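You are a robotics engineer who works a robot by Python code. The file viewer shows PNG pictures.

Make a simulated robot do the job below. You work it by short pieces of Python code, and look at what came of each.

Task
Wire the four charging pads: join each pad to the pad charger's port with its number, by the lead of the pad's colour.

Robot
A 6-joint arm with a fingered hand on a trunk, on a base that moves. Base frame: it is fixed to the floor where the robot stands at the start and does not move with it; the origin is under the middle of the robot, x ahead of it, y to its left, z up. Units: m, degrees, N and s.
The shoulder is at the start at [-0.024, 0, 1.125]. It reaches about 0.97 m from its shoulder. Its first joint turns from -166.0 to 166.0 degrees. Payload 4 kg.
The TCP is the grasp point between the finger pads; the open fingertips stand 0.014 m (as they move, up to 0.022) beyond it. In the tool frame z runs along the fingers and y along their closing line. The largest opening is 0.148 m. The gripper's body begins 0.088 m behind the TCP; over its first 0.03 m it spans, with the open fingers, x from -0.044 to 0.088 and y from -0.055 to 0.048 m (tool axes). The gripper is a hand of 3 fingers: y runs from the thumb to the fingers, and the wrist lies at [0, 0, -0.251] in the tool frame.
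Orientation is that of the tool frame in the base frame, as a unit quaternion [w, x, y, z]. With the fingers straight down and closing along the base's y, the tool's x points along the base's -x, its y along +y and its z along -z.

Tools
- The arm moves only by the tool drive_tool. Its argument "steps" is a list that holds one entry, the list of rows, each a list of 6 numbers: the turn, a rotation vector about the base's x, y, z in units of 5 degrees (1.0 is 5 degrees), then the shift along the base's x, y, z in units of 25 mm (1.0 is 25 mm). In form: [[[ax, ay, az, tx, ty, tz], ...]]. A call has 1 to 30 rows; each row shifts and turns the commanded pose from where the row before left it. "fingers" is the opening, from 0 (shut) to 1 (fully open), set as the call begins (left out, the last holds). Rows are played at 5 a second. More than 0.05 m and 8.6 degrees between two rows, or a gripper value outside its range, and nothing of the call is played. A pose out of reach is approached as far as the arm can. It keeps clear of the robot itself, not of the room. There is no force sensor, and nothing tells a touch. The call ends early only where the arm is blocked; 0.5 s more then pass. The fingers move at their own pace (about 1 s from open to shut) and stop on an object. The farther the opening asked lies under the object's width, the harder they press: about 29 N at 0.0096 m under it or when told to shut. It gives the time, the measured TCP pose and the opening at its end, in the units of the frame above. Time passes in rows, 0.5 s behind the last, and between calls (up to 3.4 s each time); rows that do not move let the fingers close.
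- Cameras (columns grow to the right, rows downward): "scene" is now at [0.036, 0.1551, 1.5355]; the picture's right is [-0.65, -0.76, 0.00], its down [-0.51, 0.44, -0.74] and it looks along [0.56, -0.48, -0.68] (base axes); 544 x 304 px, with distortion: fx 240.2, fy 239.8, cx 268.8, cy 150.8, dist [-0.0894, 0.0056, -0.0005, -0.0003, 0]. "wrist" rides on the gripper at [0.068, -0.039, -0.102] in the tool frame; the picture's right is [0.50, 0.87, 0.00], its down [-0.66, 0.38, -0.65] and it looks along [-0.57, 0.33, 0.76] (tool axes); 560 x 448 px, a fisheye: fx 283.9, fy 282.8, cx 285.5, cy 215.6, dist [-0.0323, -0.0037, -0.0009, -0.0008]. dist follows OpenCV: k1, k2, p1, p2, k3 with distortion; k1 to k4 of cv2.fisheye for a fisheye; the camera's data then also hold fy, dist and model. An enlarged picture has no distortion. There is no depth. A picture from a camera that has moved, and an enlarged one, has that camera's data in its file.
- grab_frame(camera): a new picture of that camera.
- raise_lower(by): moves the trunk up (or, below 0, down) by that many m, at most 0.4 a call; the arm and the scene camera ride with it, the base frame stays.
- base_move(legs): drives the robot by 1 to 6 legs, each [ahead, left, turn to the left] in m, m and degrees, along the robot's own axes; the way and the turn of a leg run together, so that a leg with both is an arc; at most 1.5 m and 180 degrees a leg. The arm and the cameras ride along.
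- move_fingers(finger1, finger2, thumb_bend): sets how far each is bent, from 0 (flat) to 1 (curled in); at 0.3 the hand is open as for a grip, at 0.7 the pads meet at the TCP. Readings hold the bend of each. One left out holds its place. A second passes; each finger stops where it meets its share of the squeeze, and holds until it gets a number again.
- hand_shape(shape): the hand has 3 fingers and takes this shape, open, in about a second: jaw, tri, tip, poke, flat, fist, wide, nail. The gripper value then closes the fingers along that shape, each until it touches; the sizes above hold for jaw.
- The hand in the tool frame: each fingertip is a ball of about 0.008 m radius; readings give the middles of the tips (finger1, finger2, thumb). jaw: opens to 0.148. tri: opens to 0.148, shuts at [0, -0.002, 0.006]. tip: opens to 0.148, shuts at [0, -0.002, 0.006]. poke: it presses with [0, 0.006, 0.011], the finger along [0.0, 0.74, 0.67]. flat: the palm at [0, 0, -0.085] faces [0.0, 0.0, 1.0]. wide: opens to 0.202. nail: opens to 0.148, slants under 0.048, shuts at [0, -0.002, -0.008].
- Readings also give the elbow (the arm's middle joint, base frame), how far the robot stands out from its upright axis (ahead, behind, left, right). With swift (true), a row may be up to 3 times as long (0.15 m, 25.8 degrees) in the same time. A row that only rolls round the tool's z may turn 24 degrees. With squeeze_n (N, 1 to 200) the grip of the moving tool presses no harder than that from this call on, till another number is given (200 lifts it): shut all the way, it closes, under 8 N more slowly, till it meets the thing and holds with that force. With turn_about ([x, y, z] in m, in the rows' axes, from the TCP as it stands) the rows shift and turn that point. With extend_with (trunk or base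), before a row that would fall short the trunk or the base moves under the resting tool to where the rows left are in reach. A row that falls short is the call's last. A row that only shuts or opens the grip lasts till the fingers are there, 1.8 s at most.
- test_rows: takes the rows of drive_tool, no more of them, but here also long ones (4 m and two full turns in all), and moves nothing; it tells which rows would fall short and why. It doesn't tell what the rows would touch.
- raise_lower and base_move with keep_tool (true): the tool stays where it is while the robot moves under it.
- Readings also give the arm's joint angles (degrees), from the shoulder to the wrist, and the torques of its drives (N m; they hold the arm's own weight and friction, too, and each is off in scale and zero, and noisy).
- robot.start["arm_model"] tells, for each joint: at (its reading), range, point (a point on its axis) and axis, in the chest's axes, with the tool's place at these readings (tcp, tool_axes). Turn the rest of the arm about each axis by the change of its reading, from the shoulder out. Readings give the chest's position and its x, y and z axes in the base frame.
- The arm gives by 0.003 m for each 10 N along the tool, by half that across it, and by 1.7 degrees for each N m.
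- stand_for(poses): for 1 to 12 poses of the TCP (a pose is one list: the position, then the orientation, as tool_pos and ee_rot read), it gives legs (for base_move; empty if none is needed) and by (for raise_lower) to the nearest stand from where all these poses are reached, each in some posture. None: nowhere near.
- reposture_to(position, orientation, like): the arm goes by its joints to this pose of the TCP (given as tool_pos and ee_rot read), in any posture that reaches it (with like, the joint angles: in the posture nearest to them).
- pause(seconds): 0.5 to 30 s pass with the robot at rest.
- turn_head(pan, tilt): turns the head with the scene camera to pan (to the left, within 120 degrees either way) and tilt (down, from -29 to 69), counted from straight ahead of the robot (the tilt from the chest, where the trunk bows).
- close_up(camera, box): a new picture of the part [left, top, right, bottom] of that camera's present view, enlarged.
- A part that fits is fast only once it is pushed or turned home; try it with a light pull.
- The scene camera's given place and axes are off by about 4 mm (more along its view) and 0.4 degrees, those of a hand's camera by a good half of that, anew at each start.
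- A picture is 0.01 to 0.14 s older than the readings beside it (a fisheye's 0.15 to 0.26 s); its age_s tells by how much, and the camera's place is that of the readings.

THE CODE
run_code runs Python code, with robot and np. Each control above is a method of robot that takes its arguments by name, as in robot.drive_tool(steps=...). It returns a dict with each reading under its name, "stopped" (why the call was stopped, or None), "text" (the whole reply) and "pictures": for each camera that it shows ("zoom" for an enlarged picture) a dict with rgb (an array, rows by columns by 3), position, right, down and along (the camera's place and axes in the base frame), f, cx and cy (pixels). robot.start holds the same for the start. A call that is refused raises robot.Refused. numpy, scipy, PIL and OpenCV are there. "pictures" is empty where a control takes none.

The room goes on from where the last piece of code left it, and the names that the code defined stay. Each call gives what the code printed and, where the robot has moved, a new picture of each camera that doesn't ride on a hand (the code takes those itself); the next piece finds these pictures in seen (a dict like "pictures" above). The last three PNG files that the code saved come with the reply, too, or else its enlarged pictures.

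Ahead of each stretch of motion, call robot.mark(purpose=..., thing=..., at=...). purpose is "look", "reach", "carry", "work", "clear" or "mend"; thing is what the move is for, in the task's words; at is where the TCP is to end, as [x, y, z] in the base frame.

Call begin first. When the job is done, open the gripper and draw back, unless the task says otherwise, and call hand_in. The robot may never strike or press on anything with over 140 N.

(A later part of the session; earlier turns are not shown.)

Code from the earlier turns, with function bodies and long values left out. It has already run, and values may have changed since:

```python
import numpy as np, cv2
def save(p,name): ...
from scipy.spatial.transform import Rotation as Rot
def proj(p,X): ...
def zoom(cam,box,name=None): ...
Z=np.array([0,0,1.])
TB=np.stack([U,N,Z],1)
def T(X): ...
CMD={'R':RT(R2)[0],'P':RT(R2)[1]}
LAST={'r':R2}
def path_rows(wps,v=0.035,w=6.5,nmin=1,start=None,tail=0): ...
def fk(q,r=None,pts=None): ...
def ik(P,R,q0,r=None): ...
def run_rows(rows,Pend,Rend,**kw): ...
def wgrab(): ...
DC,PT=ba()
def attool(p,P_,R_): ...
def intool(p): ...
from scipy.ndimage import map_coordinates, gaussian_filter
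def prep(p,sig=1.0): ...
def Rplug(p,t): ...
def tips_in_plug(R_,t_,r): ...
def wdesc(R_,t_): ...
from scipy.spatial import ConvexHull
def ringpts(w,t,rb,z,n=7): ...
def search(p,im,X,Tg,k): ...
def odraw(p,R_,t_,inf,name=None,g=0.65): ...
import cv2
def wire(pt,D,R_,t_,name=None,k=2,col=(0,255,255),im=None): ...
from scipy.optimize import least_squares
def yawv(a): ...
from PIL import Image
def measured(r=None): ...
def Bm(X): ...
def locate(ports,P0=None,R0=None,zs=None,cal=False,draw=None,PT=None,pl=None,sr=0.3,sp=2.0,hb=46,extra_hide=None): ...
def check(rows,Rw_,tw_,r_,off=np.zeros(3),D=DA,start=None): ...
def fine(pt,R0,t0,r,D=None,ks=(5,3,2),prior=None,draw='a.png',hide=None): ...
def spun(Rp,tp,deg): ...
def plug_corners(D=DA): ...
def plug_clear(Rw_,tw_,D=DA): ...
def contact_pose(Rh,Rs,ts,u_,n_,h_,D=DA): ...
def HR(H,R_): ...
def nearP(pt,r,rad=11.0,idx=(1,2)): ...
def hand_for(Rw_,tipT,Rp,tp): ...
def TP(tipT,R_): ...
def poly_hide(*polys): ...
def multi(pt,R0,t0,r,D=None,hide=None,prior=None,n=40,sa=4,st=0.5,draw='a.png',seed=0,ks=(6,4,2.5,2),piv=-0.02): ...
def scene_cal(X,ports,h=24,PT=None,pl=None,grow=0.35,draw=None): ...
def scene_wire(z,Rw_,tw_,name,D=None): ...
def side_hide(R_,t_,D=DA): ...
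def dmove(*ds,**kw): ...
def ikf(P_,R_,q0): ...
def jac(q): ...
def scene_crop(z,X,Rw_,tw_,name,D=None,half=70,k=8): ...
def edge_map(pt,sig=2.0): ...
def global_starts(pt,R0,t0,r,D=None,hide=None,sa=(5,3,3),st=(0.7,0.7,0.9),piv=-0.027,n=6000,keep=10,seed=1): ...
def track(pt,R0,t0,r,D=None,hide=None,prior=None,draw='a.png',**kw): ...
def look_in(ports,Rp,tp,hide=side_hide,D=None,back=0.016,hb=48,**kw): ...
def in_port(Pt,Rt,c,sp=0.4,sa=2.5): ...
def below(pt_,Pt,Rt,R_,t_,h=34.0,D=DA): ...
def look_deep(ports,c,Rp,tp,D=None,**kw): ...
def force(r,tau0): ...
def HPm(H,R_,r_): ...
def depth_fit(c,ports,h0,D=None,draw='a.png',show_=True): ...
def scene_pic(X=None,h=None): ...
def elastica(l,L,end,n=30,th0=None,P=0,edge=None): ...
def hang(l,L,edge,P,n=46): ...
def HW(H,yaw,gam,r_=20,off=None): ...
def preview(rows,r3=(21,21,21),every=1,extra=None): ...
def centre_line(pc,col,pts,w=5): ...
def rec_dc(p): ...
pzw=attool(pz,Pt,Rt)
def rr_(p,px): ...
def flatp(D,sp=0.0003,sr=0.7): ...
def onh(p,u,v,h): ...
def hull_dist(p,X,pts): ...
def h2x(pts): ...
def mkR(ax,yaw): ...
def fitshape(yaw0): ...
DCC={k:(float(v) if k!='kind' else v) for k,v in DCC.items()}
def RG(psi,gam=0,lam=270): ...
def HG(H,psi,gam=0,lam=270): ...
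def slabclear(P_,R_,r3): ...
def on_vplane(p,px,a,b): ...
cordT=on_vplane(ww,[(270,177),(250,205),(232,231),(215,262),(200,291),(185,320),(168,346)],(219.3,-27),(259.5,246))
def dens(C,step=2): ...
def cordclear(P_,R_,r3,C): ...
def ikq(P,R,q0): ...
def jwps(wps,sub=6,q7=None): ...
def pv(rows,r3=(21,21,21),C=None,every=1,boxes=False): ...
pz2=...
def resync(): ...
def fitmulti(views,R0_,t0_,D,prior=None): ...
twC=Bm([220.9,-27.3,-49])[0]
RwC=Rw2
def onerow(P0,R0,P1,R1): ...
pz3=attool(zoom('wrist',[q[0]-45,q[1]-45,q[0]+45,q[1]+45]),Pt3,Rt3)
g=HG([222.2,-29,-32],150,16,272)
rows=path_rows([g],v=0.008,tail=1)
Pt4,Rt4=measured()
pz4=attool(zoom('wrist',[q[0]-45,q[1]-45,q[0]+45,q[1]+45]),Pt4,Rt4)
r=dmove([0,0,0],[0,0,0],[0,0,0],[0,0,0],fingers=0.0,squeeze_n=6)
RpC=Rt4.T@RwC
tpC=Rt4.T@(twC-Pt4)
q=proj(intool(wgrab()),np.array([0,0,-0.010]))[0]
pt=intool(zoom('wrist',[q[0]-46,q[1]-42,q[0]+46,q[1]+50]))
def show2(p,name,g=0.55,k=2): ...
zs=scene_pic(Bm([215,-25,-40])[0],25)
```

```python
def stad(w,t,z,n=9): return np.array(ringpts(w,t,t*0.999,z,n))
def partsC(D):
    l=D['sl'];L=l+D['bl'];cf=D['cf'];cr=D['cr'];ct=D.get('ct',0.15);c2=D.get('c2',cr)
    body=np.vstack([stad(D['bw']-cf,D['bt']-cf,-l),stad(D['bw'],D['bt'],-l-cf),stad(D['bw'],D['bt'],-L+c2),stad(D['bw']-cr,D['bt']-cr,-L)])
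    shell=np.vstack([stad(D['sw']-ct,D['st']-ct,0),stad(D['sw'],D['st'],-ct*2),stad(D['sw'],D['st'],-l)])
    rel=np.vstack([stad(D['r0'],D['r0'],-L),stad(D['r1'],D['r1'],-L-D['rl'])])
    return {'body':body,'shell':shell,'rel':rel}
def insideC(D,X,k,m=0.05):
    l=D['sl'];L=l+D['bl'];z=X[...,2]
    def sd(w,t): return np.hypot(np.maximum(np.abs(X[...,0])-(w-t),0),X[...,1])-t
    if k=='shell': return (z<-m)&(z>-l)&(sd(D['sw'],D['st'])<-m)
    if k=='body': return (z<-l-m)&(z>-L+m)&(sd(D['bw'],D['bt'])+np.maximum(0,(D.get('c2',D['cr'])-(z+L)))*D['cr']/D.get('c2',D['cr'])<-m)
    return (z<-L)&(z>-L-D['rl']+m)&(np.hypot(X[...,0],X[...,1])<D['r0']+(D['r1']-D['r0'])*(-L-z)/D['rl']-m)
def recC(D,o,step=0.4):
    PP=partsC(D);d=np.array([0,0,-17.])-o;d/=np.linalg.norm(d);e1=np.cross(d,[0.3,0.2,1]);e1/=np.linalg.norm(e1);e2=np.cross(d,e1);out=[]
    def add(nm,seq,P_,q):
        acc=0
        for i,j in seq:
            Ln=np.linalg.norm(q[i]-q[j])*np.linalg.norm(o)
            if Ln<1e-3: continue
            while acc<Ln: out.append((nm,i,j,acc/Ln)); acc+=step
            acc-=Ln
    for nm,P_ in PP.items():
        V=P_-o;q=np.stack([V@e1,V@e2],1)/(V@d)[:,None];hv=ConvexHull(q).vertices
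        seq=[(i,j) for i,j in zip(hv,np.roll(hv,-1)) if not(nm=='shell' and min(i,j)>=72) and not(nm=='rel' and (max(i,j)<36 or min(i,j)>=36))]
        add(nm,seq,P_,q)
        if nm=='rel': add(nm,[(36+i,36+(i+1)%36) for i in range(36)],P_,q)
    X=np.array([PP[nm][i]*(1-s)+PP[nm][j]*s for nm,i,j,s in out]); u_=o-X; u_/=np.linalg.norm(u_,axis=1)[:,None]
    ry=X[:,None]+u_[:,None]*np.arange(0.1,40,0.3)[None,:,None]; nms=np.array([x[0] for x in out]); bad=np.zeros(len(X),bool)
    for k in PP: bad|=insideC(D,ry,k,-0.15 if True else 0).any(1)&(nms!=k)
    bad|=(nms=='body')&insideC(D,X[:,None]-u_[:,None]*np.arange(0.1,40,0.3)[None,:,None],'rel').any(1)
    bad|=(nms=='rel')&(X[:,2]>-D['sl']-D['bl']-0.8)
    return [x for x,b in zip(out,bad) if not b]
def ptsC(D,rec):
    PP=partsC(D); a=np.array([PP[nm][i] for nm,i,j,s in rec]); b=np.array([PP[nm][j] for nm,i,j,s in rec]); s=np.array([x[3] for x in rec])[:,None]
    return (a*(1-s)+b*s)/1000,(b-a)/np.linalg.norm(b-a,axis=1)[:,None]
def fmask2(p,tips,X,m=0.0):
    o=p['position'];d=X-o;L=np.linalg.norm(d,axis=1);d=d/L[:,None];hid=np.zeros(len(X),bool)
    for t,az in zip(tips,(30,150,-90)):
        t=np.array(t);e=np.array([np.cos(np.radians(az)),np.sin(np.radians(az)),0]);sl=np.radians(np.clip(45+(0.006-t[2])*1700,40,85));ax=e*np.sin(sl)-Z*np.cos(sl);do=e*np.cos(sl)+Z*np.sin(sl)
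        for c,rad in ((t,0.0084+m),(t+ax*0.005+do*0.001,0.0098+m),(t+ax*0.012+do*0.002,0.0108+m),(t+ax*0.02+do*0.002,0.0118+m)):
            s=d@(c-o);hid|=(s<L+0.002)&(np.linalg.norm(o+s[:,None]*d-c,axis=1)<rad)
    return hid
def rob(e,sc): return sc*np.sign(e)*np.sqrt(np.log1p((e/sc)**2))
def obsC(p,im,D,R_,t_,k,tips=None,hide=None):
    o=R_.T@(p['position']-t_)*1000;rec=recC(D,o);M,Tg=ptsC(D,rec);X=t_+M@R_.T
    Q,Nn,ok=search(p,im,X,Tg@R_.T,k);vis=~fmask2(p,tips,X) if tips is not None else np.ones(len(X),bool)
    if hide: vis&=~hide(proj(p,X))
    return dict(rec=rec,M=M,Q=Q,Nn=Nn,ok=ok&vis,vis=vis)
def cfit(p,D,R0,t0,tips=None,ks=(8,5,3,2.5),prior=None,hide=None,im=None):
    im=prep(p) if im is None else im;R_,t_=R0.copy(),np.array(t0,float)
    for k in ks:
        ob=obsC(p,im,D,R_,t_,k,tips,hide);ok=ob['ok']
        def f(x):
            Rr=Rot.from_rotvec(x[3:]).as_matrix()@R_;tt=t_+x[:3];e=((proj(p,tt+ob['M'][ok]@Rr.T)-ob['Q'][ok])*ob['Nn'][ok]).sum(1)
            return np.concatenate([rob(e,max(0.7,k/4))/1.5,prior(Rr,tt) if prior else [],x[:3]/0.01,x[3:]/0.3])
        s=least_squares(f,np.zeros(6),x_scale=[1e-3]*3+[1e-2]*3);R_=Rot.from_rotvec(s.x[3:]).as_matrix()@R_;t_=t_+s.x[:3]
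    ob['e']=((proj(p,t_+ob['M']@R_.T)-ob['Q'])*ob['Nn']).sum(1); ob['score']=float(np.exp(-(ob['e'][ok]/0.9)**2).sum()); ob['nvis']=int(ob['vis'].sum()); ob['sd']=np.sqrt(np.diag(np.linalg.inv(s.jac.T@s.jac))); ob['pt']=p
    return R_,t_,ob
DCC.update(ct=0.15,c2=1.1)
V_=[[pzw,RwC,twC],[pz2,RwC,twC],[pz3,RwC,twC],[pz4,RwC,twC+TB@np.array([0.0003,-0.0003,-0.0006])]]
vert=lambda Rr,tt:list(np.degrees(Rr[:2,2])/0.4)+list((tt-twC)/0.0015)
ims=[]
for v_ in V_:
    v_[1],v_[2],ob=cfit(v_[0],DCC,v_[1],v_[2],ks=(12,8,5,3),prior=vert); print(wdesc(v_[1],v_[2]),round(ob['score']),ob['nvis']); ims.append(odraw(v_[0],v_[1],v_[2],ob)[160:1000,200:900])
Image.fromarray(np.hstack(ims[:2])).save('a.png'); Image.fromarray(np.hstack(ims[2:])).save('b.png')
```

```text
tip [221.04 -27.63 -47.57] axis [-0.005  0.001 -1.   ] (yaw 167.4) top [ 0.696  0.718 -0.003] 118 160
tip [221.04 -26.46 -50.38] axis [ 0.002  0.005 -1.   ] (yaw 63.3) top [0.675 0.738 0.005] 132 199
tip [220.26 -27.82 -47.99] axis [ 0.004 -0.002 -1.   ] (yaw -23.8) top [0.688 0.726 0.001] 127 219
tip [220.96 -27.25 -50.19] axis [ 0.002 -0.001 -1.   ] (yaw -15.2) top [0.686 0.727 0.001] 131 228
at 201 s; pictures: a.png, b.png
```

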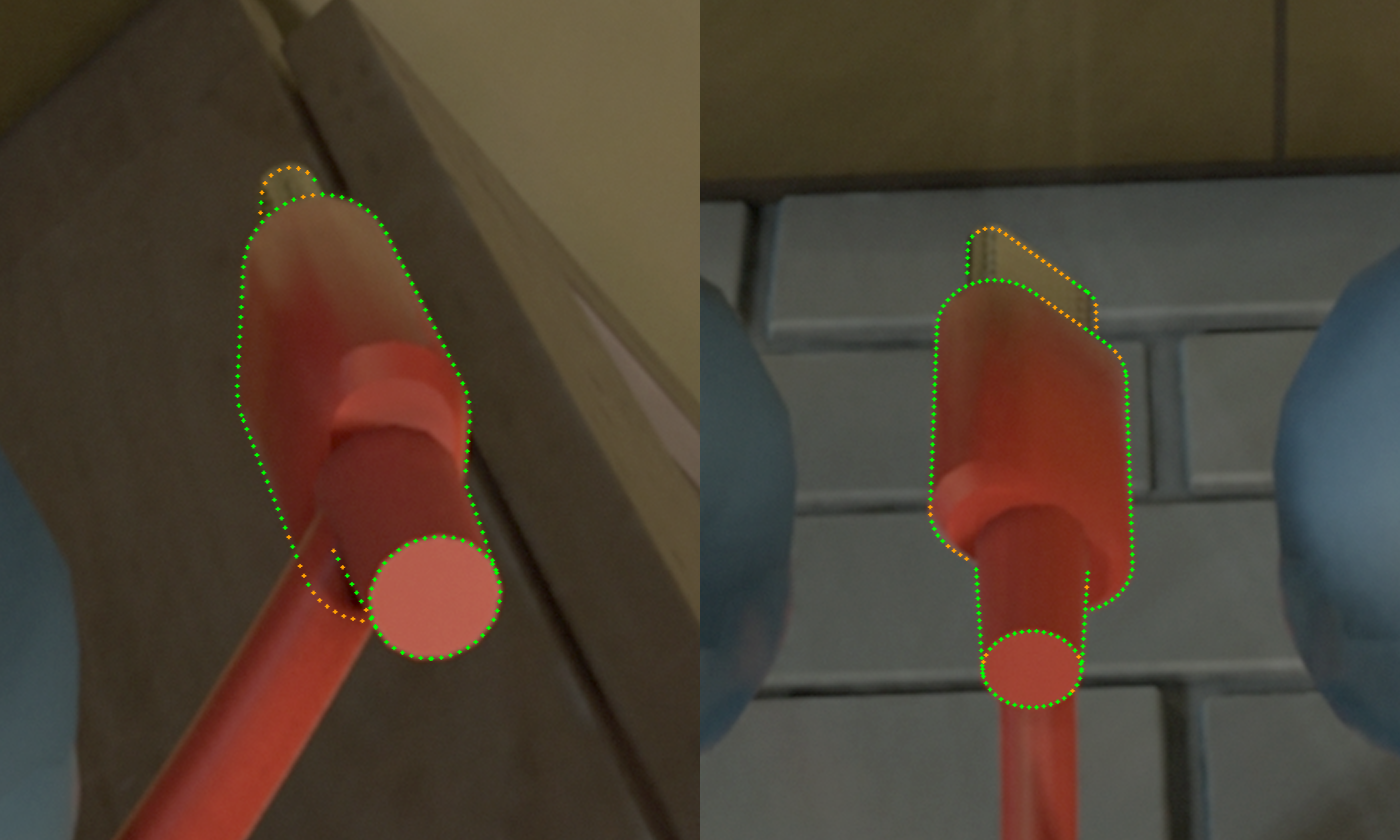

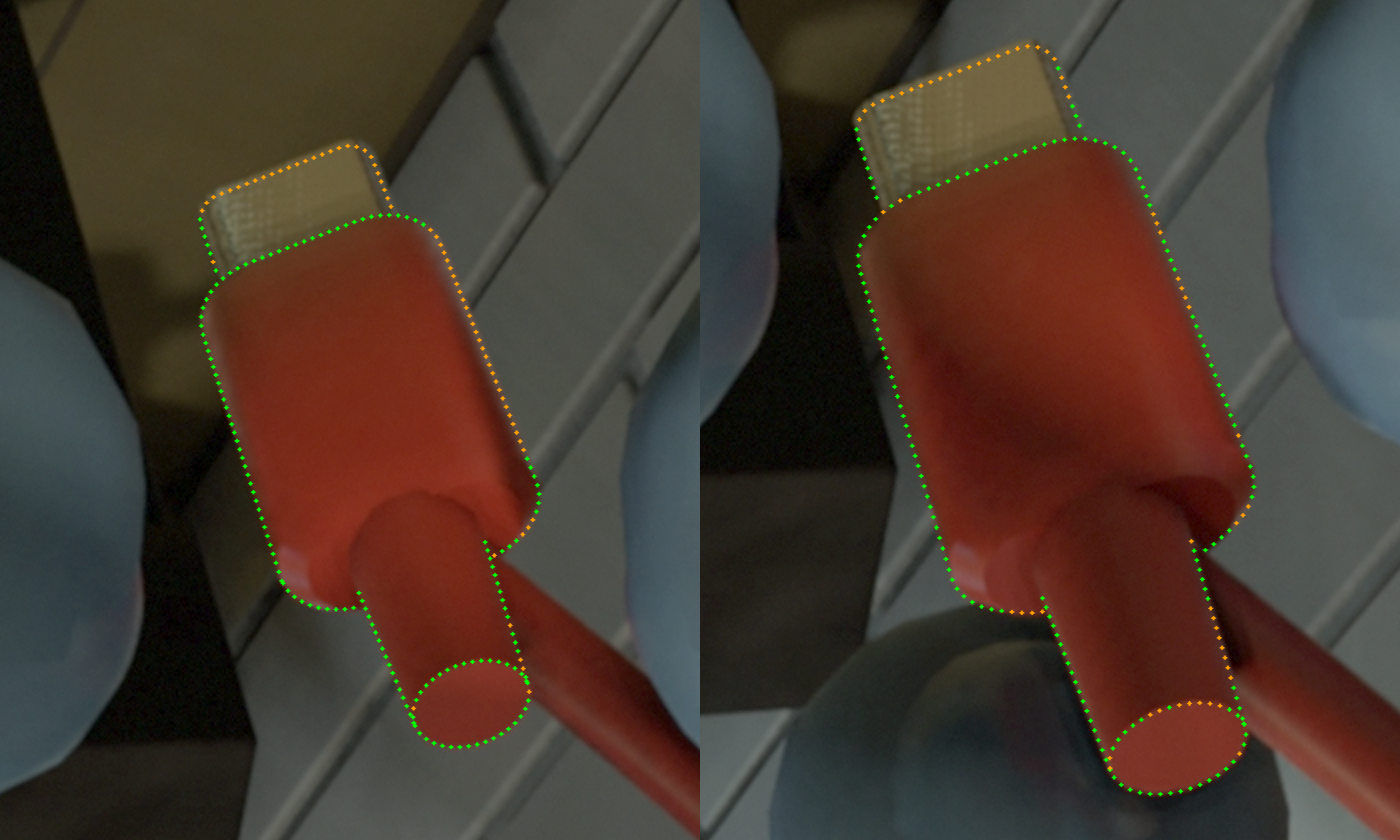

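```python
keysC=['sw','st','sl','bw','bt','bl','cf','cr','c2','ct','r0','r1','rl']
def cshape(V_,D):
    D=dict(D); imsP=[prep(v[0]) for v in V_]
    for it,k in enumerate((4,3,2.5)):
        obs=[obsC(v[0],im,D,v[1],v[2],k) for v,im in zip(V_,imsP)]
        def up_(x):
            Dx=dict(D);Dx.update({k_:float(x[i]) for i,k_ in enumerate(keysC)}); n0=len(keysC)
            return Dx,[(Rot.from_rotvec(x[n0+6*j+3:n0+6*j+6]/100).as_matrix()@v[1],v[2]+x[n0+6*j:n0+6*j+3]/1000) for j,v in enumerate(V_)]
        def f(x):
            Dx,ps=up_(x);res=[]; tm=np.mean([t_ for _,t_ in ps],0)
            for v,ob,(Rr,tt) in zip(V_,obs,ps):
                ok=ob['ok'];M,_=ptsC(Dx,ob['rec']); e=((proj(v[0],tt+M[ok]@Rr.T)-ob['Q'][ok])*ob['Nn'][ok]).sum(1)
                res+=list(rob(e,0.8)/1.5)+list((tt-tm)/0.0008)+list(np.degrees(Rr[:2,2])/0.3)+[np.degrees(Rr[:,1]@ps[0][0][:,0])/1]
            return np.array(res+[(x[i]-D[k_])/0.5 for i,k_ in enumerate(keysC)])
        s=least_squares(f,np.r_[[D[k_] for k_ in keysC],np.zeros(6*len(V_))],max_nfev=12)
        D,ps=up_(s.x)
        for v,(Rr,tt) in zip(V_,ps): v[1],v[2]=Rr,tt
    print({k_:round(D[k_],2) for k_ in keysC}); print(np.sqrt(np.diag(np.linalg.inv(s.jac.T@s.jac)))[:len(keysC)].round(2))
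    for v in V_: print(wdesc(v[1],v[2]))
    return D
D2=dict(DCC); D2['sl']+=0.3
D2=cshape(V_,D2)
for v_ in V_: print([round(x) for x in (lambda o:(o['score'],o['nvis']))(cfit(v_[0],D2,v_[1],v_[2],ks=(2.5,),prior=vert)[2])])
```

```text
{'sw': 4.03, 'st': 1.18, 'sl': 7.44, 'bw': 5.46, 'bt': 3.04, 'bl': 16.87, 'cf': 0.34, 'cr': 0.98, 'c2': 1.19, 'ct': 0.01, 'r0': 2.78, 'r1': 2.34, 'rl': 8.8}
[0.09 0.11 0.32 0.04 0.03 0.34 0.3  0.22 0.23 0.11 0.03 0.02 0.24]
tip [220.7  -27.56 -48.8 ] axis [ 0.001 -0.002 -1.   ] (yaw -62.1) top [ 0.692  0.722 -0.001]
tip [221.06 -26.74 -50.08] axis [ 0.004  0.006 -1.   ] (yaw 59.3) top [0.689 0.725 0.007]
tip [220.48 -27.71 -48.51] axis [ 0.001 -0.008 -1.   ] (yaw -81.6) top [ 0.689  0.725 -0.005]
tip [220.78 -27.43 -50.14] axis [ 0.002 -0.001 -1.   ] (yaw -20.8) top [0.687 0.726 0.001]
[129, 161]
[152, 200]
[150, 219]
[179, 230]
at 201 s; pictures: none, as the robot has not moved
```

```python
DCC=dict(D2); 
for k_ in keysC: DCC[k_]=D2[k_]*1.007
DCC['ct']=0.02; DCC['rb']=DCC['bt']-0.01; DCC['rs']=DCC['st']-0.01
r=LAST['r']
OBh=dict(body=[(326,590),(316,640),(308,690),(322,722),(355,743),(606,600),(602,655),(590,682)],shell=[(503,232),(530,220),(558,209)],rel=[(374,690),(362,780),(352,870),(519,700),(508,800),(492,880),(420,940),(365,918),(478,915)])
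R0_=Rot.from_rotvec(np.cross(RpC[:,2],Z)*1.2).as_matrix()@RpC; t0_=np.array([0,0,-0.008])+R0_[:,2]*0.018
Rh_,th_,s=fitmulti([(pt,OBh)],R0_,t0_,DCC); print(s.cost,(th_*1000).round(2),Rh_.round(3))
Rh_,th_,ob=cfit(pt,DCC,Rh_,th_,r['fingertips'],ks=(5,3,2.5)); odraw(pt,Rh_,th_,ob,'a.png')
def hdesc(R_,t_): 
    p=R_[:,2]; y=R_[:,1]
    return 'tool tip %s axis tilt x %.2f y %.2f normal az %.1f'%((t_*1000).round(2),np.degrees(np.arcsin(p[0])),np.degrees(np.arcsin(p[1])),np.degrees(np.arctan2(y[1],y[0])))
def tipgap(R_,t_,r,D=None):
    D=D or DCC; X=tips_in_plug(R_,t_,r); return (np.hypot(np.maximum(np.abs(X[:,0])-(D['bw']-D['bt']),0),X[:,1])-D['bt']).round(2)
print(hdesc(Rh_,th_),round(ob['score']),ob['nvis'],(ob['sd'][:3]*1000).round(2),np.degrees(ob['sd'][3:]).round(2)); print(tips_in_plug(Rh_,th_,r).round(1),tipgap(Rh_,th_,r))
wire(pt,DCC,Rh_,th_,'b.png')
```

```text
4.72765779604776 [-3.57 -0.3  10.2 ] [[ 0.827 -0.547  0.127]
 [ 0.55   0.835  0.02 ]
 [-0.117  0.053  0.992]]
tool tip [-2.46 -0.86  8.37] axis tilt x 5.84 y 1.82 normal az 121.5 77 123 [0.26 0.12 0.36] [0.24 0.29 0.92]
[[ 13.4  -2.  -16. ]
 [ -0.4   9.2 -16.6]
 [ -1.3 -10.  -16.3]] [8.08 6.19 6.96]
at 201 s; pictures: a.png, b.png
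```

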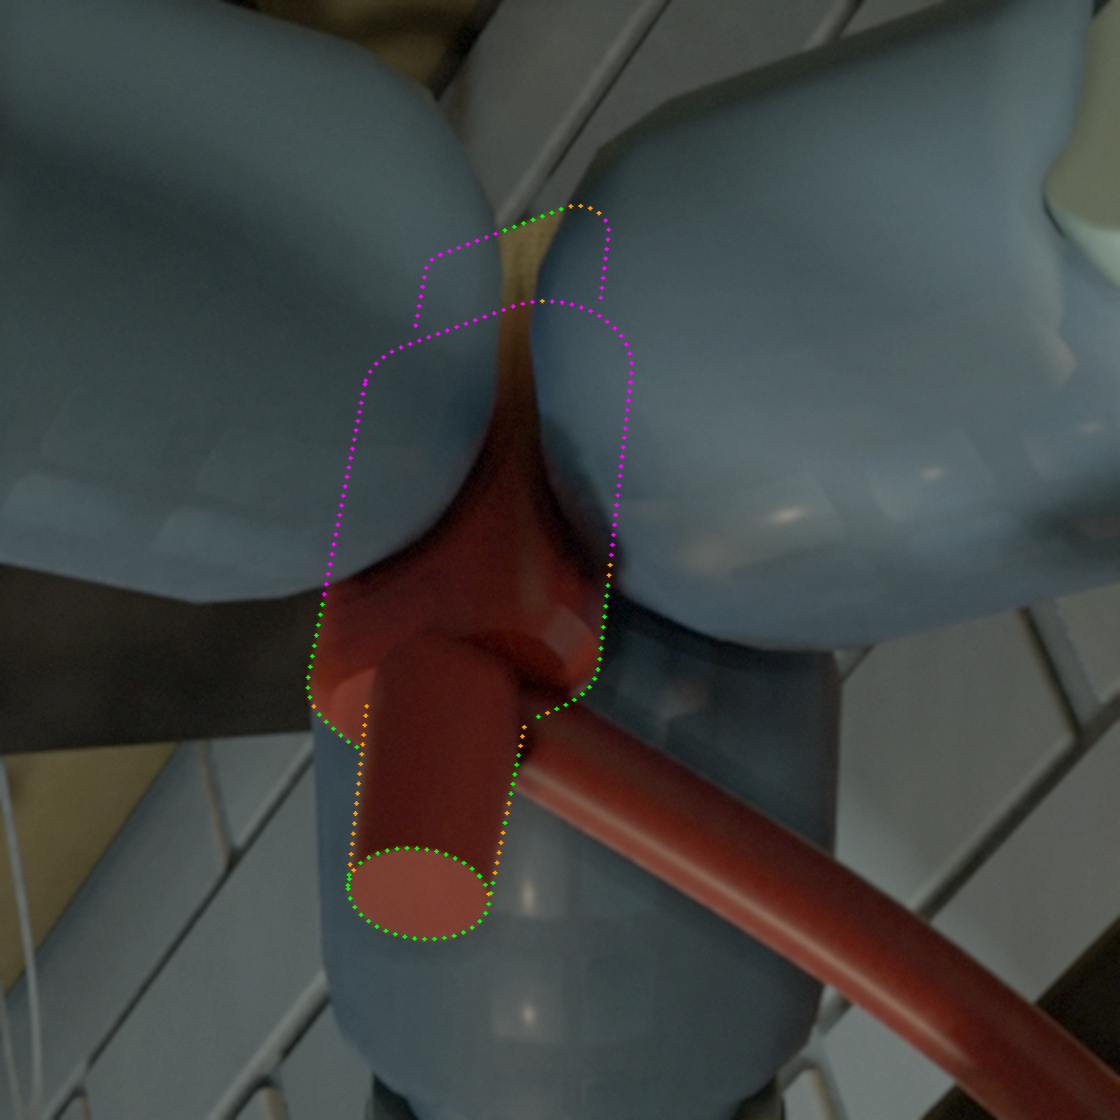

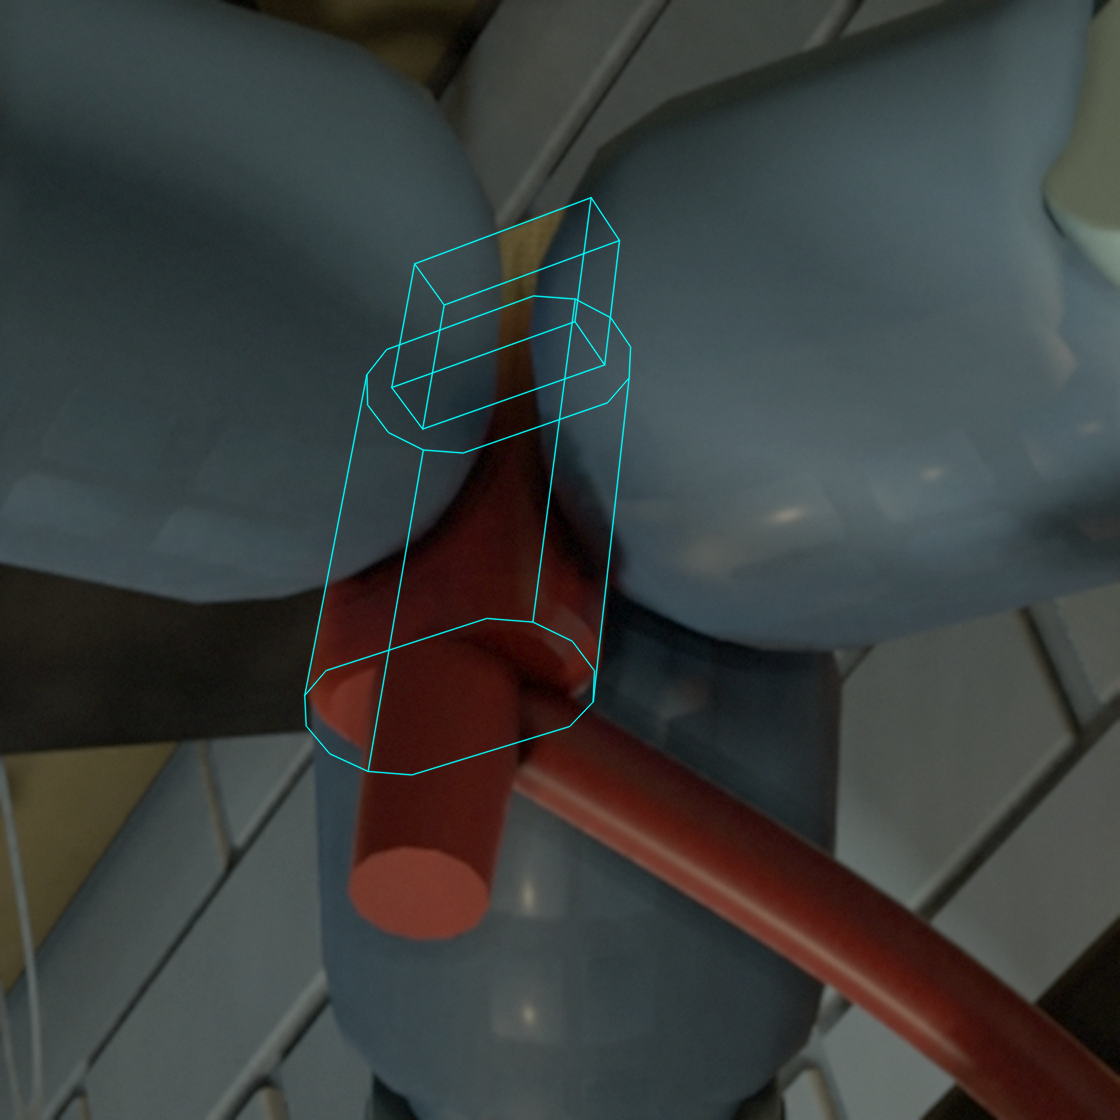

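```python
RpC,tpC=Rh_,th_
PADH=22.6; PADS={3:(79,318.5),1:(186.5,318.5),4:(295,318.5),2:(403,318.5)}
def RinsC(Rp,yaw=90): return Rplug(-Z,yawv(yaw))
def sing_score(rows):
    q_=ikq(CMD['P'],CMD['R'],LAST['r']['joint angles']); P_,R_=CMD['P'],CMD['R']; Q=[q_.copy()]
    for rw in rows:
        for hlf in (0,1):
            R_=Rot.from_rotvec(np.radians(np.array(rw[:3])*2.5)).as_matrix()@R_; P_=P_+np.array(rw[3:])*0.0125
            q_=ikq(P_,R_,q_); Q.append(q_.copy())
    Q=np.array(Q); near=np.abs(Q[1:,5])<12
    return round(float(np.abs(Q[:,5]).min()),2),round(float(np.abs(np.diff(Q[:,4]))[near].max() if near.any() else 0),1),round(float(Q[:,3].max()),1)
hov=hand_for(RinsC(RpC,90),[79-6,318.5-12,PADH+34],RpC,tpC); print(T(hov[0])*1000, ik(*hov,[13,60,0,70,0,50,-45]))
wps=[HG([222,-33,-8],150,14,272)]+jwps([HG([222,-33,-8],150,14,272),HG([215,-15,55],152,8,273),HG([175,95,85],162,2,275)])[6:]+[(hov[0]+Z*0.012+TB@np.array([0.015,-0.06,0]),hov[1]),hov]
for v_ in (0.026,0.028,0.03,0.032,0.034,0.036):
    rows=path_rows(wps,v=v_,tail=3); print(v_,len(rows),sing_score(rows))
pv(rows,(10,11,11),None,1,True)
```

```text
[ 69.6007 305.7239  64.6422] (array([-16.3,  62.2,   0. ,  44.7,  -9. ,  66.3, -11.9]), 0.0)
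0.026 22 (0.45, 17.7, 143.8)
0.028 21 (0.95, 13.2, 143.8)
0.03 20 (1.85, 12.0, 143.9)
0.032 19 (0.36, 43.9, 143.9)
0.034 18 (1.44, 13.1, 143.9)
0.036 18 (1.41, 14.0, 143.9)
0 [222. -31. -19.] (6.8, 24)  {'table': -30.3} [ -2.4  37.5   0.  143.9   0.9 -23.9   1.4] 
1 [216. -26.   8.] (13.1, 24)  {'table': -2.7} [ -2.8  31.5   0.  143.   -1.6 -14.3   3.5] 
2 [213. -17.  38.] (31.9, 19)  {'table': 27.3} [ -3.3  25.9   0.  140.3  -3.8  -3.2   5.2] 
3 [212.   4.  56.] (46.6, 38)  {'table': 45.8} [ -4.2  23.9   0.  135.5 -10.5   5.8  10.9] 
4 [204.  34.  63.] (53.7, 38)  {'table': 53.7} [ -5.3  25.1   0.  128.7  -8.3  13.2   7. ] 
5 [192.  64.  72.] (62.9, 38)  {'table': 62.9} [ -6.5  26.6   0.  121.6  -5.4  20.4   2.5] 
6 [177.  92.  81.] (72.0, 38)  {'table': 72.0} [ -7.8  28.5   0.  114.5  -3.7  27.1  -0.9] 
7 [160. 120.  85.] (76.1, 38)  {'table': 76.1} [ -9.6  31.2   0.  107.5  -4.4  32.2  -2.2] 
8 [143. 149.  85.] (76.0, 0)  {'table': 76.0} [-11.5  34.7   0.  100.2  -6.3  36.7  -2.7] 
9 [125. 177.  85.] (75.7, 0)  {'table': 75.7} [-13.2  38.4   0.   92.4  -7.8  41.4  -4. ] 
10 [108. 206.  85.] (75.4, 0)  {'table': 75.4} [-14.7  42.5   0.   83.8  -8.9  46.4  -5.8] 
11 [ 91. 235.  84.] (74.5, 0)  {'table': 74.5} [-15.9  47.1   0.   74.3  -9.8  51.7  -8.1] 
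12 [ 79. 265.  80.] (70.9, 0)  {'table': 70.9} [-16.4  52.7   0.   63.3  -9.8  57.3 -10. ] 
13 [ 72. 293.  75.] (65.5, 0)  {'table': 65.5} [-16.4  58.8   0.   51.4  -9.3  63.  -11.3] 
14 [ 69. 306.  73.] (63.0, 0)  {'table': 63.0} [-16.3  62.2   0.   44.7  -9.   66.3 -11.9] 
15 [ 69. 306.  73.] (63.0, 0)  {'table': 63.0} [-16.3  62.2   0.   44.7  -9.   66.3 -11.9] 
16 [ 69. 306.  73.] (63.0, 0)  {'table': 63.0} [-16.3  62.2   0.   44.7  -9.   66.3 -11.9] 
17 [ 69. 306.  73.] (63.0, 0)  {'table': 63.0} [-16.3  62.2   0.   44.7  -9.   66.3 -11.9]
at 201 s; pictures: none, as the robot has not moved
```

```python
qA=ikq(CMD['P'],CMD['R'],LAST['r']['joint angles'])
def inplane(H,gam,q7,qA):
    q=ikq(*HG(H,150,gam,272),np.r_[qA[:5],10 if gam<8 else -15,q7]); q[0]=qA[0]; q[4]=0.0; q[6]=q7
    P_,R_,_=fk(q,None); return P_,R_
w1=HG([222.3,-33,-8],150,14,272); w1=inplane([222,-33,-8],14,1.4,qA)
w2=inplane([221,-14,58],7.9,0,qA); w3=inplane([217,60,82],2,-2,qA)
wps=[w1,w2,w3,(hov[0]+Z*0.016+TB@np.array([0.02,-0.07,0]),hov[1]),hov]
res=[]
for v_ in np.arange(0.026,0.04,0.001):
    rows=path_rows(wps,v=v_,tail=3); sc_=sing_score(rows); res.append((sc_[0]-0.1*sc_[1],v_,len(rows),sc_))
res.sort(reverse=True); print(res[:4]); rows=path_rows(wps,v=res[0][1],tail=3); pv(rows,(10,11,11),None,2)
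```

```text
[(2.25, np.float64(0.036000000000000004), 18, (2.37, 1.2, 143.9)), (2.25, np.float64(0.035), 18, (2.36, 1.1, 143.9)), (2.0900000000000003, np.float64(0.028), 21, (2.2, 1.1, 143.9)), (2.08, np.float64(0.029), 21, (2.19, 1.1, 143.9))]
0 [222. -31. -19.] (6.6, 24)   [ -2.4  37.4   0.  143.9   0.4 -23.8   1.3] 
2 [221. -17.  42.] (35.8, 19)   [ -2.4  25.1   0.  140.4  -0.6  -2.4   0.8] 
4 [218.  37.  74.] (65.0, 38)   [ -2.4  24.    0.  127.1  -0.   17.5  -1.4] 
6 [192.  96.  83.] (74.5, 38)   [ -6.2  28.7   0.  113.3  -3.8  28.9  -0.5] 
8 [151. 151.  85.] (76.4, 0)   [-10.9  34.8   0.   99.8  -7.4  37.4  -1.8] 
10 [111. 206.  87.] (78.0, 0)   [-14.6  42.2   0.   83.9  -9.5  46.8  -6. ] 
12 [ 80. 265.  82.] (72.3, 0)   [-16.3  52.5   0.   63.5  -9.8  57.3 -10.2] 
14 [ 69. 306.  73.] (63.0, 0)   [-16.3  62.2   0.   44.7  -9.   66.3 -11.9] 
16 [ 69. 306.  73.] (63.0, 0)   [-16.3  62.2   0.   44.7  -9.   66.3 -11.9]
at 201 s; pictures: none, as the robot has not moved
```

```python
hov=hand_for(RinsC(RpC,90),[79,318.5,PADH+34],RpC,tpC)
wps=[w1,w2,w3,(hov[0]+Z*0.016+TB@np.array([0.02,-0.07,0]),hov[1]),hov]
res=[]
for v_ in np.arange(0.026,0.031,0.001):
    rows=path_rows(wps,v=v_,tail=3); sc_=sing_score(rows); res.append((sc_[0]-0.1*sc_[1],v_,len(rows),sc_))
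res.sort(reverse=True); print(res[0]); rows=path_rows(wps,v=res[0][1],tail=3)
robot.mark(purpose='carry',thing='small plug of the red lead to pad 3',at=[float(x) for x in hand_for(RinsC(RpC,90),[79,318.5,PADH-7.5],RpC,tpC)[0]])
r=run_rows(rows,*hov,fingers=0.0,squeeze_n=10)
if 'short' in r['text']: resync()
w=wgrab(); save(w,'a.png')
q=proj(intool(w),np.array([0,0,-0.010]))[0]; pt=intool(zoom('wrist',[q[0]-46,q[1]-42,q[0]+46,q[1]+50])); wire(pt,DCC,RpC,tpC,'b.png')
```

```text
(1.9599999999999997, np.float64(0.030000000000000002), 21, (2.07, 1.1, 143.9))
t 205.1 tcp(T) [ 76.3905 319.7787  64.8   ] err mm(T) [0.7898 2.0548 0.1578] rot err [ 0.0839 -0.2963 -0.3697] stopped None
 bend [0.76, 0.74, 0.62] tips [[0.0059, 0.0025, -0.0111], [-0.0069, 0.0073, -0.0075], [0.0, -0.0106, -0.008]] 
 q [-15.5, 65.5, 0.0, 37.9, -9.0, 69.7, -12.9] tau [0.87, -27.23, 0.27, -6.1, -0.15, -0.27, -0.03]
at 205 s; pictures: scene, a.png, b.png
```

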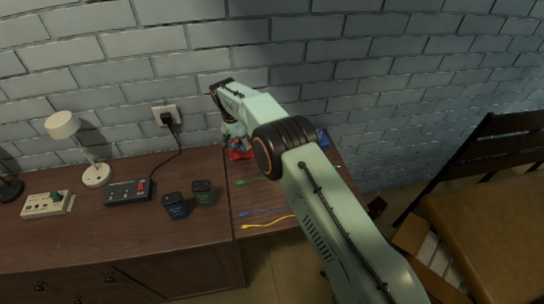

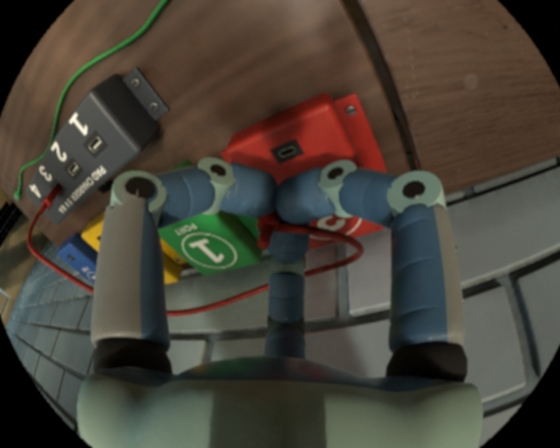

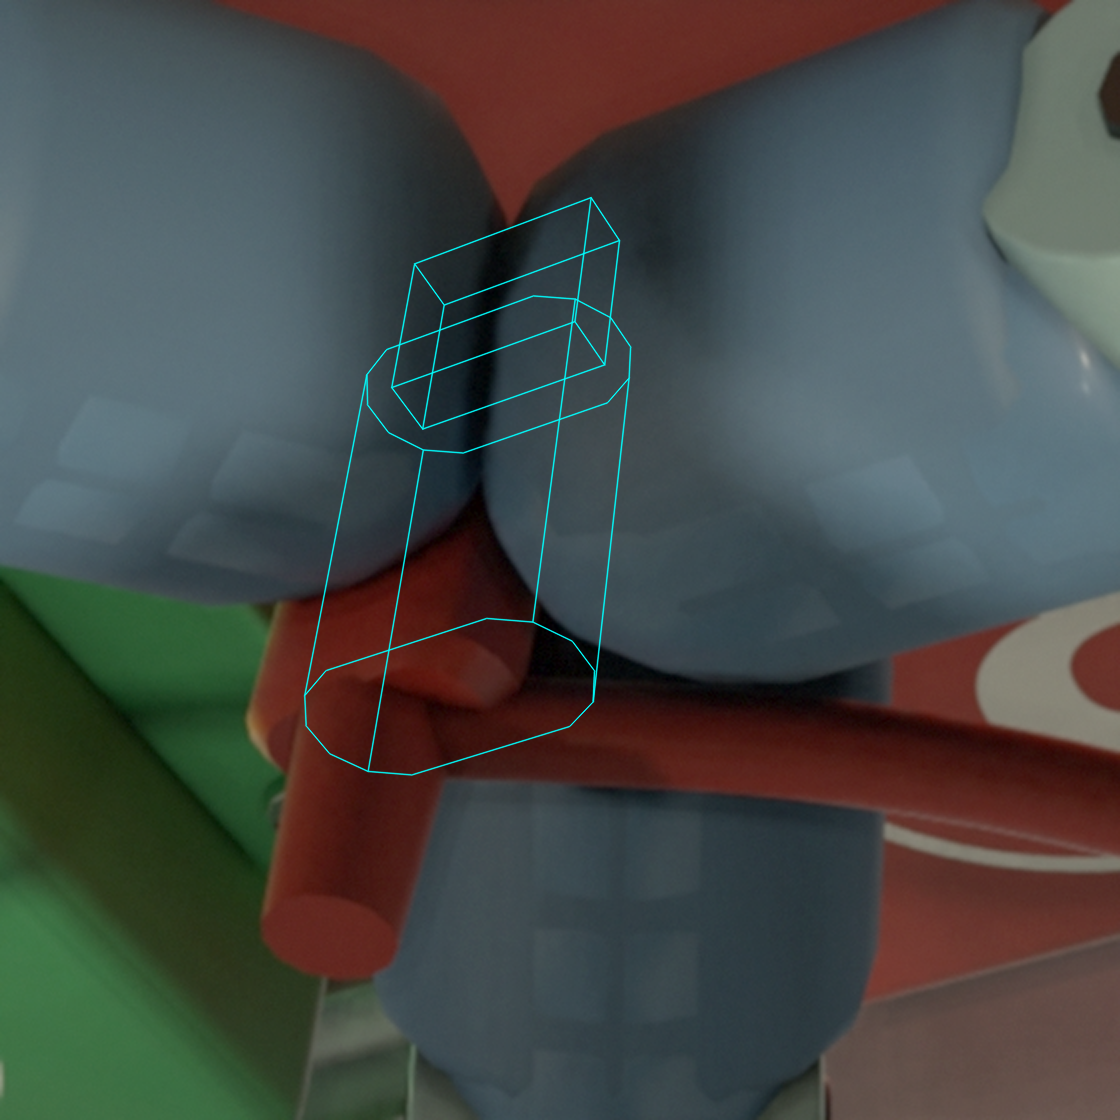

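```python
OBh=dict(body=[(276,606),(260,660),(247,715),(255,745),(275,765),(533,615),(528,660),(520,688),(500,704)],rel=[(296,735),(280,820),(264,905),(441,780),(420,860),(398,940),(330,980),(275,955),(380,970)])
Rh_,th_,s=fitmulti([(pt,OBh)],RpC,tpC,DCC,prior=lambda R_,t_:[(tipgap2(R_,t_,r)[1]-tipgap2(R_,t_,r)[2])/0.5]) if 'tipgap2' in globals() else (None,None,None)
def tipgap2(R_,t_,r,D=None):
    D=D or DCC; X=tips_in_plug(R_,t_,r); return (np.hypot(np.maximum(np.abs(X[:,0])-(D['bw']-D['bt']),0),X[:,1])-D['bt'])
pr_=lambda R_,t_:[(tipgap2(R_,t_,r)[1]-tipgap2(R_,t_,r)[2])/0.7]
Rh_,th_,s=fitmulti([(pt,OBh)],RpC,tpC,DCC,prior=pr_); print(s.cost,hdesc(Rh_,th_))
Rh_,th_,ob=cfit(pt,DCC,Rh_,th_,r['fingertips'],ks=(5,3,2.5),prior=pr_); odraw(pt,Rh_,th_,ob,'a.png')
print(hdesc(Rh_,th_),round(ob['score']),ob['nvis'],(ob['sd'][:3]*1000).round(2),np.degrees(ob['sd'][3:]).round(2)); print(tips_in_plug(Rh_,th_,r).round(1),tipgap(Rh_,th_,r))
pp1=zoom('wrist',[288-25,152-25,288+25,152+25]); show2(pp1,'b.png',0.7)
pp2=zoom('wrist',[210,70,400,260]); show2(pp2,'c.png',0.7)
```

```text
6.092428733645396 tool tip [-3.24 -1.92  8.17] axis tilt x 10.92 y 2.56 normal az 110.4
tool tip [-2.91 -1.84  7.9 ] axis tilt x 10.84 y 2.99 normal az 112.1 74 123 [0.22 0.11 0.32] [0.31 0.37 0.99]
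[[ 13.3   0.3 -16.8]
 [  2.8   9.6 -15.4]
 [  2.5  -9.6 -15.5]] [7.81 6.56 6.52]
at 205 s; pictures: a.png, b.png, c.png
```

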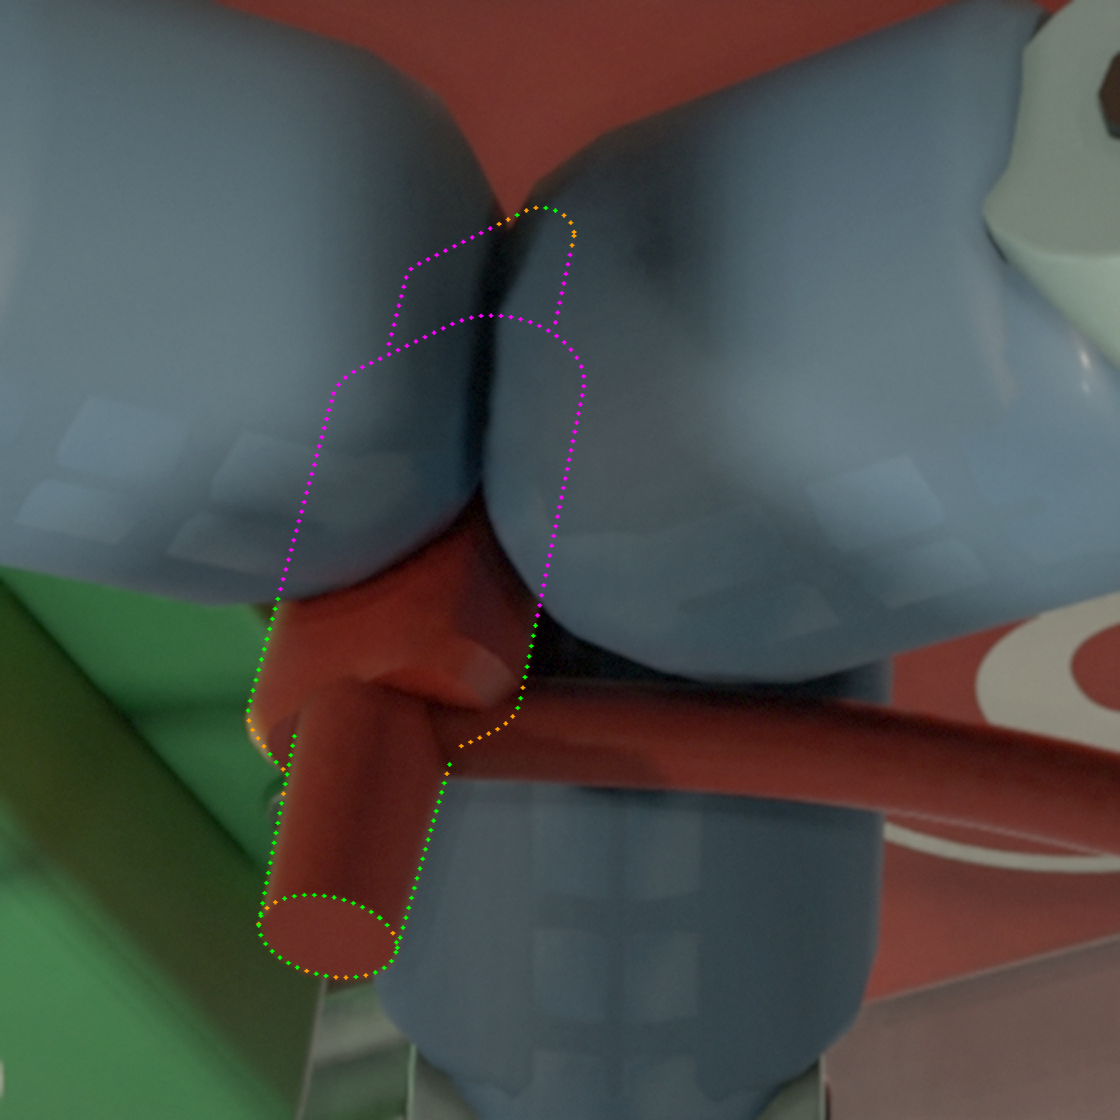

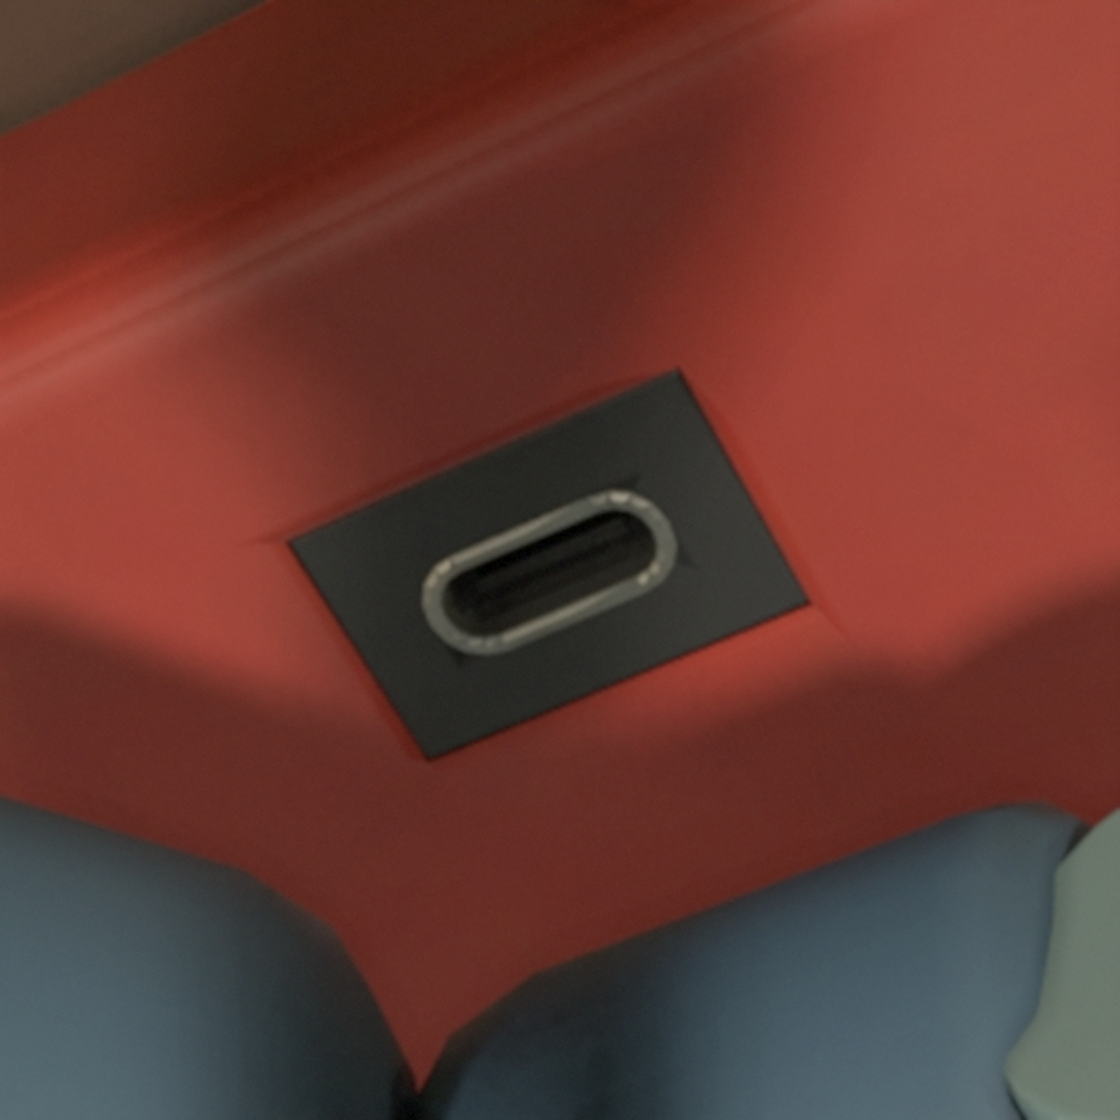

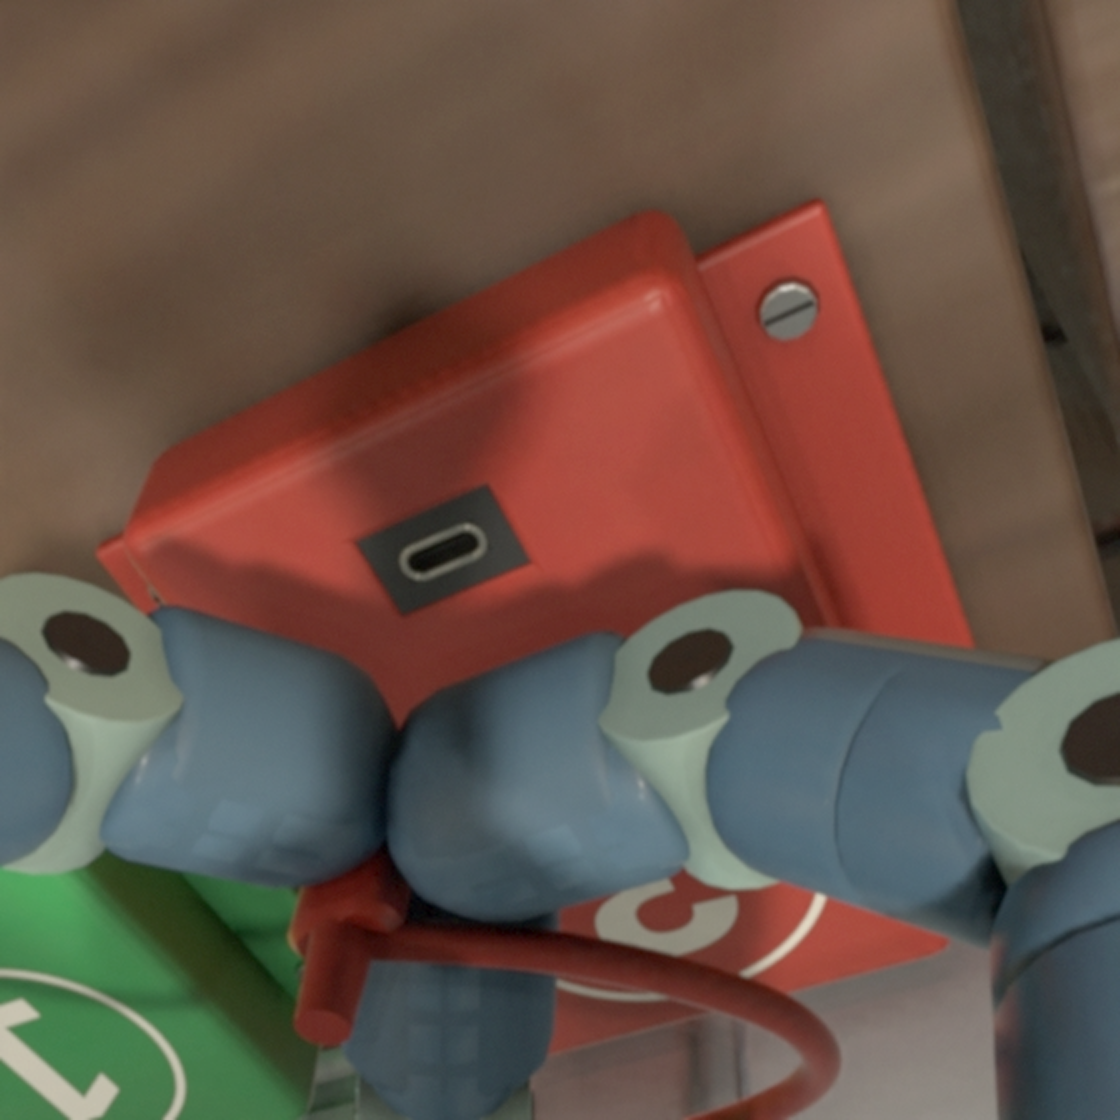

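```python
RpC,tpC=Rh_,th_
print({k:(T(v)*1000).round(1).tolist() for k,v in PT.items()})
Pm_,Rm_=measured()
try:
    Pt,Rt=locate([1,2],draw='a.png')
except Exception as e: print('ERR',e); Pt,Rt=Pm_,Rm_
def edge_line(p,a,b,k=5,n=40,trim=0.08,sig=1.0):
    """straight edge between two picked points, refined by the colour gradient"""
    im=gaussian_filter(p['rgb'].astype(float),(sig,sig,0)); a=np.array(a,float);b=np.array(b,float); d=(b-a)/np.linalg.norm(b-a); nr=np.array([-d[1],d[0]]); kk=np.arange(-k,k+.01,0.25); Q=[]
    for s in np.linspace(trim,1-trim,n):
        X=a+(b-a)*s+kk[:,None]*nr; v=np.stack([map_coordinates(im[...,c],[X[:,1],X[:,0]],order=1) for c in range(3)],1); g=np.linalg.norm(np.gradient(v,axis=0),axis=1)
        w_=np.clip(g-0.6*g.max(),0,None)*(np.abs(kk-kk[g.argmax()])<2); Q.append(a+(b-a)*s+nr*(kk*w_).sum()/w_.sum())
    Q=np.array(Q); c=Q.mean(0); u_=np.linalg.svd(Q-c)[2][0]; return c,u_,Q
def xline(l1,l2):
    s=np.linalg.solve(np.stack([l1[1],-l2[1]],1),l2[0]-l1[0]); return l1[0]+l1[1]*s[0]
cs=h2x([(290,543),(678,369),(809,601),(428,760)]); Ls=[edge_line(pp1,cs[i],cs[(i+1)%4],k=3) for i in range(4)]; cs=np.array([xline(Ls[i-1],Ls[i]) for i in range(4)]); print(cs*2+.5)
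for nm_,(P_,R_) in (('meas',(Pm_,Rm_)),('loc',(Pt,Rt))):
    pw_=attool(pp1,P_,R_); X=np.array([T(onh(pw_,*c,PADH))*1000 for c in cs]); print(nm_,X[:,:2].round(2).tolist(),X.mean(0).round(2),[np.linalg.norm(X[i]-X[i-1]).round(2) for i in range(4)])
    ring=np.array([T(onh(pw_,*c,PADH))*1000 for c in h2x([(424,623),(676,525),(530,524),(568,622),(447,615),(655,533),(538,541),(560,603)])]); print((ring-X.mean(0))[:,:2].round(2).tolist())
```

```text
{'b0': [429.8, 70.6, 5.9], 'b1': [429.8, 76.5, 6.1], 'corner': [463.2, 0.0, -0.8], 'gCt': [440.0, 201.6, 7.8], 'pad1': [186.4, 318.7, 22.8], 'pad3': [78.9, 318.4, 22.7], 'pc0': [310.3, 238.5, 34.7], 'pc1': [289.6, 238.8, 34.7], 'pc2': [289.3, 252.1, 34.5], 'pc3': [310.3, 252.2, 34.6], 'pc4': [270.7, 238.6, 34.6], 'pc5': [249.4, 239.0, 34.5], 'pc6': [249.3, 252.3, 34.5], 'pc7': [270.4, 252.1, 34.5], 'r0': [434.6, 125.6, 6.8], 'r1': [434.7, 131.6, 6.9], 'y0': [430.9, 30.6, 6.0], 'y1': [430.5, 36.7, 5.4]}
locate: true-read [-2.85 -2.74  0.71] rot [-0.04 -0.02  0.14] sd [0.58 0.23 0.77] inl 95/128 true-cmd [-2.06 -0.69  0.87] 
[[284.0315 541.373 ]
 [678.9698 366.8388]
 [811.6614 603.79  ]
 [428.0068 762.7589]]
meas [[87.83, 316.47], [70.86, 316.52], [70.89, 327.67], [87.85, 327.67]] [ 79.36 322.08  22.6 ] [np.float64(11.2), np.float64(16.97), np.float64(11.15), np.float64(16.96)]
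[[5.42, -0.12], [-5.37, 0.27], [-0.4, -2.17], [0.35, 2.26], [4.43, -0.05], [-4.49, 0.23], [-0.32, -1.39], [0.22, 1.38]]
loc [[85.32, 314.07], [68.26, 314.07], [68.26, 325.28], [85.31, 325.33]] [ 76.79 319.69  22.6 ] [np.float64(11.26), np.float64(17.06), np.float64(11.21), np.float64(17.05)]
[[5.45, -0.11], [-5.4, 0.26], [-0.4, -2.18], [0.34, 2.27], [4.45, -0.03], [-4.52, 0.22], [-0.32, -1.4], [0.22, 1.38]]
at 205 s; pictures: a.png
```

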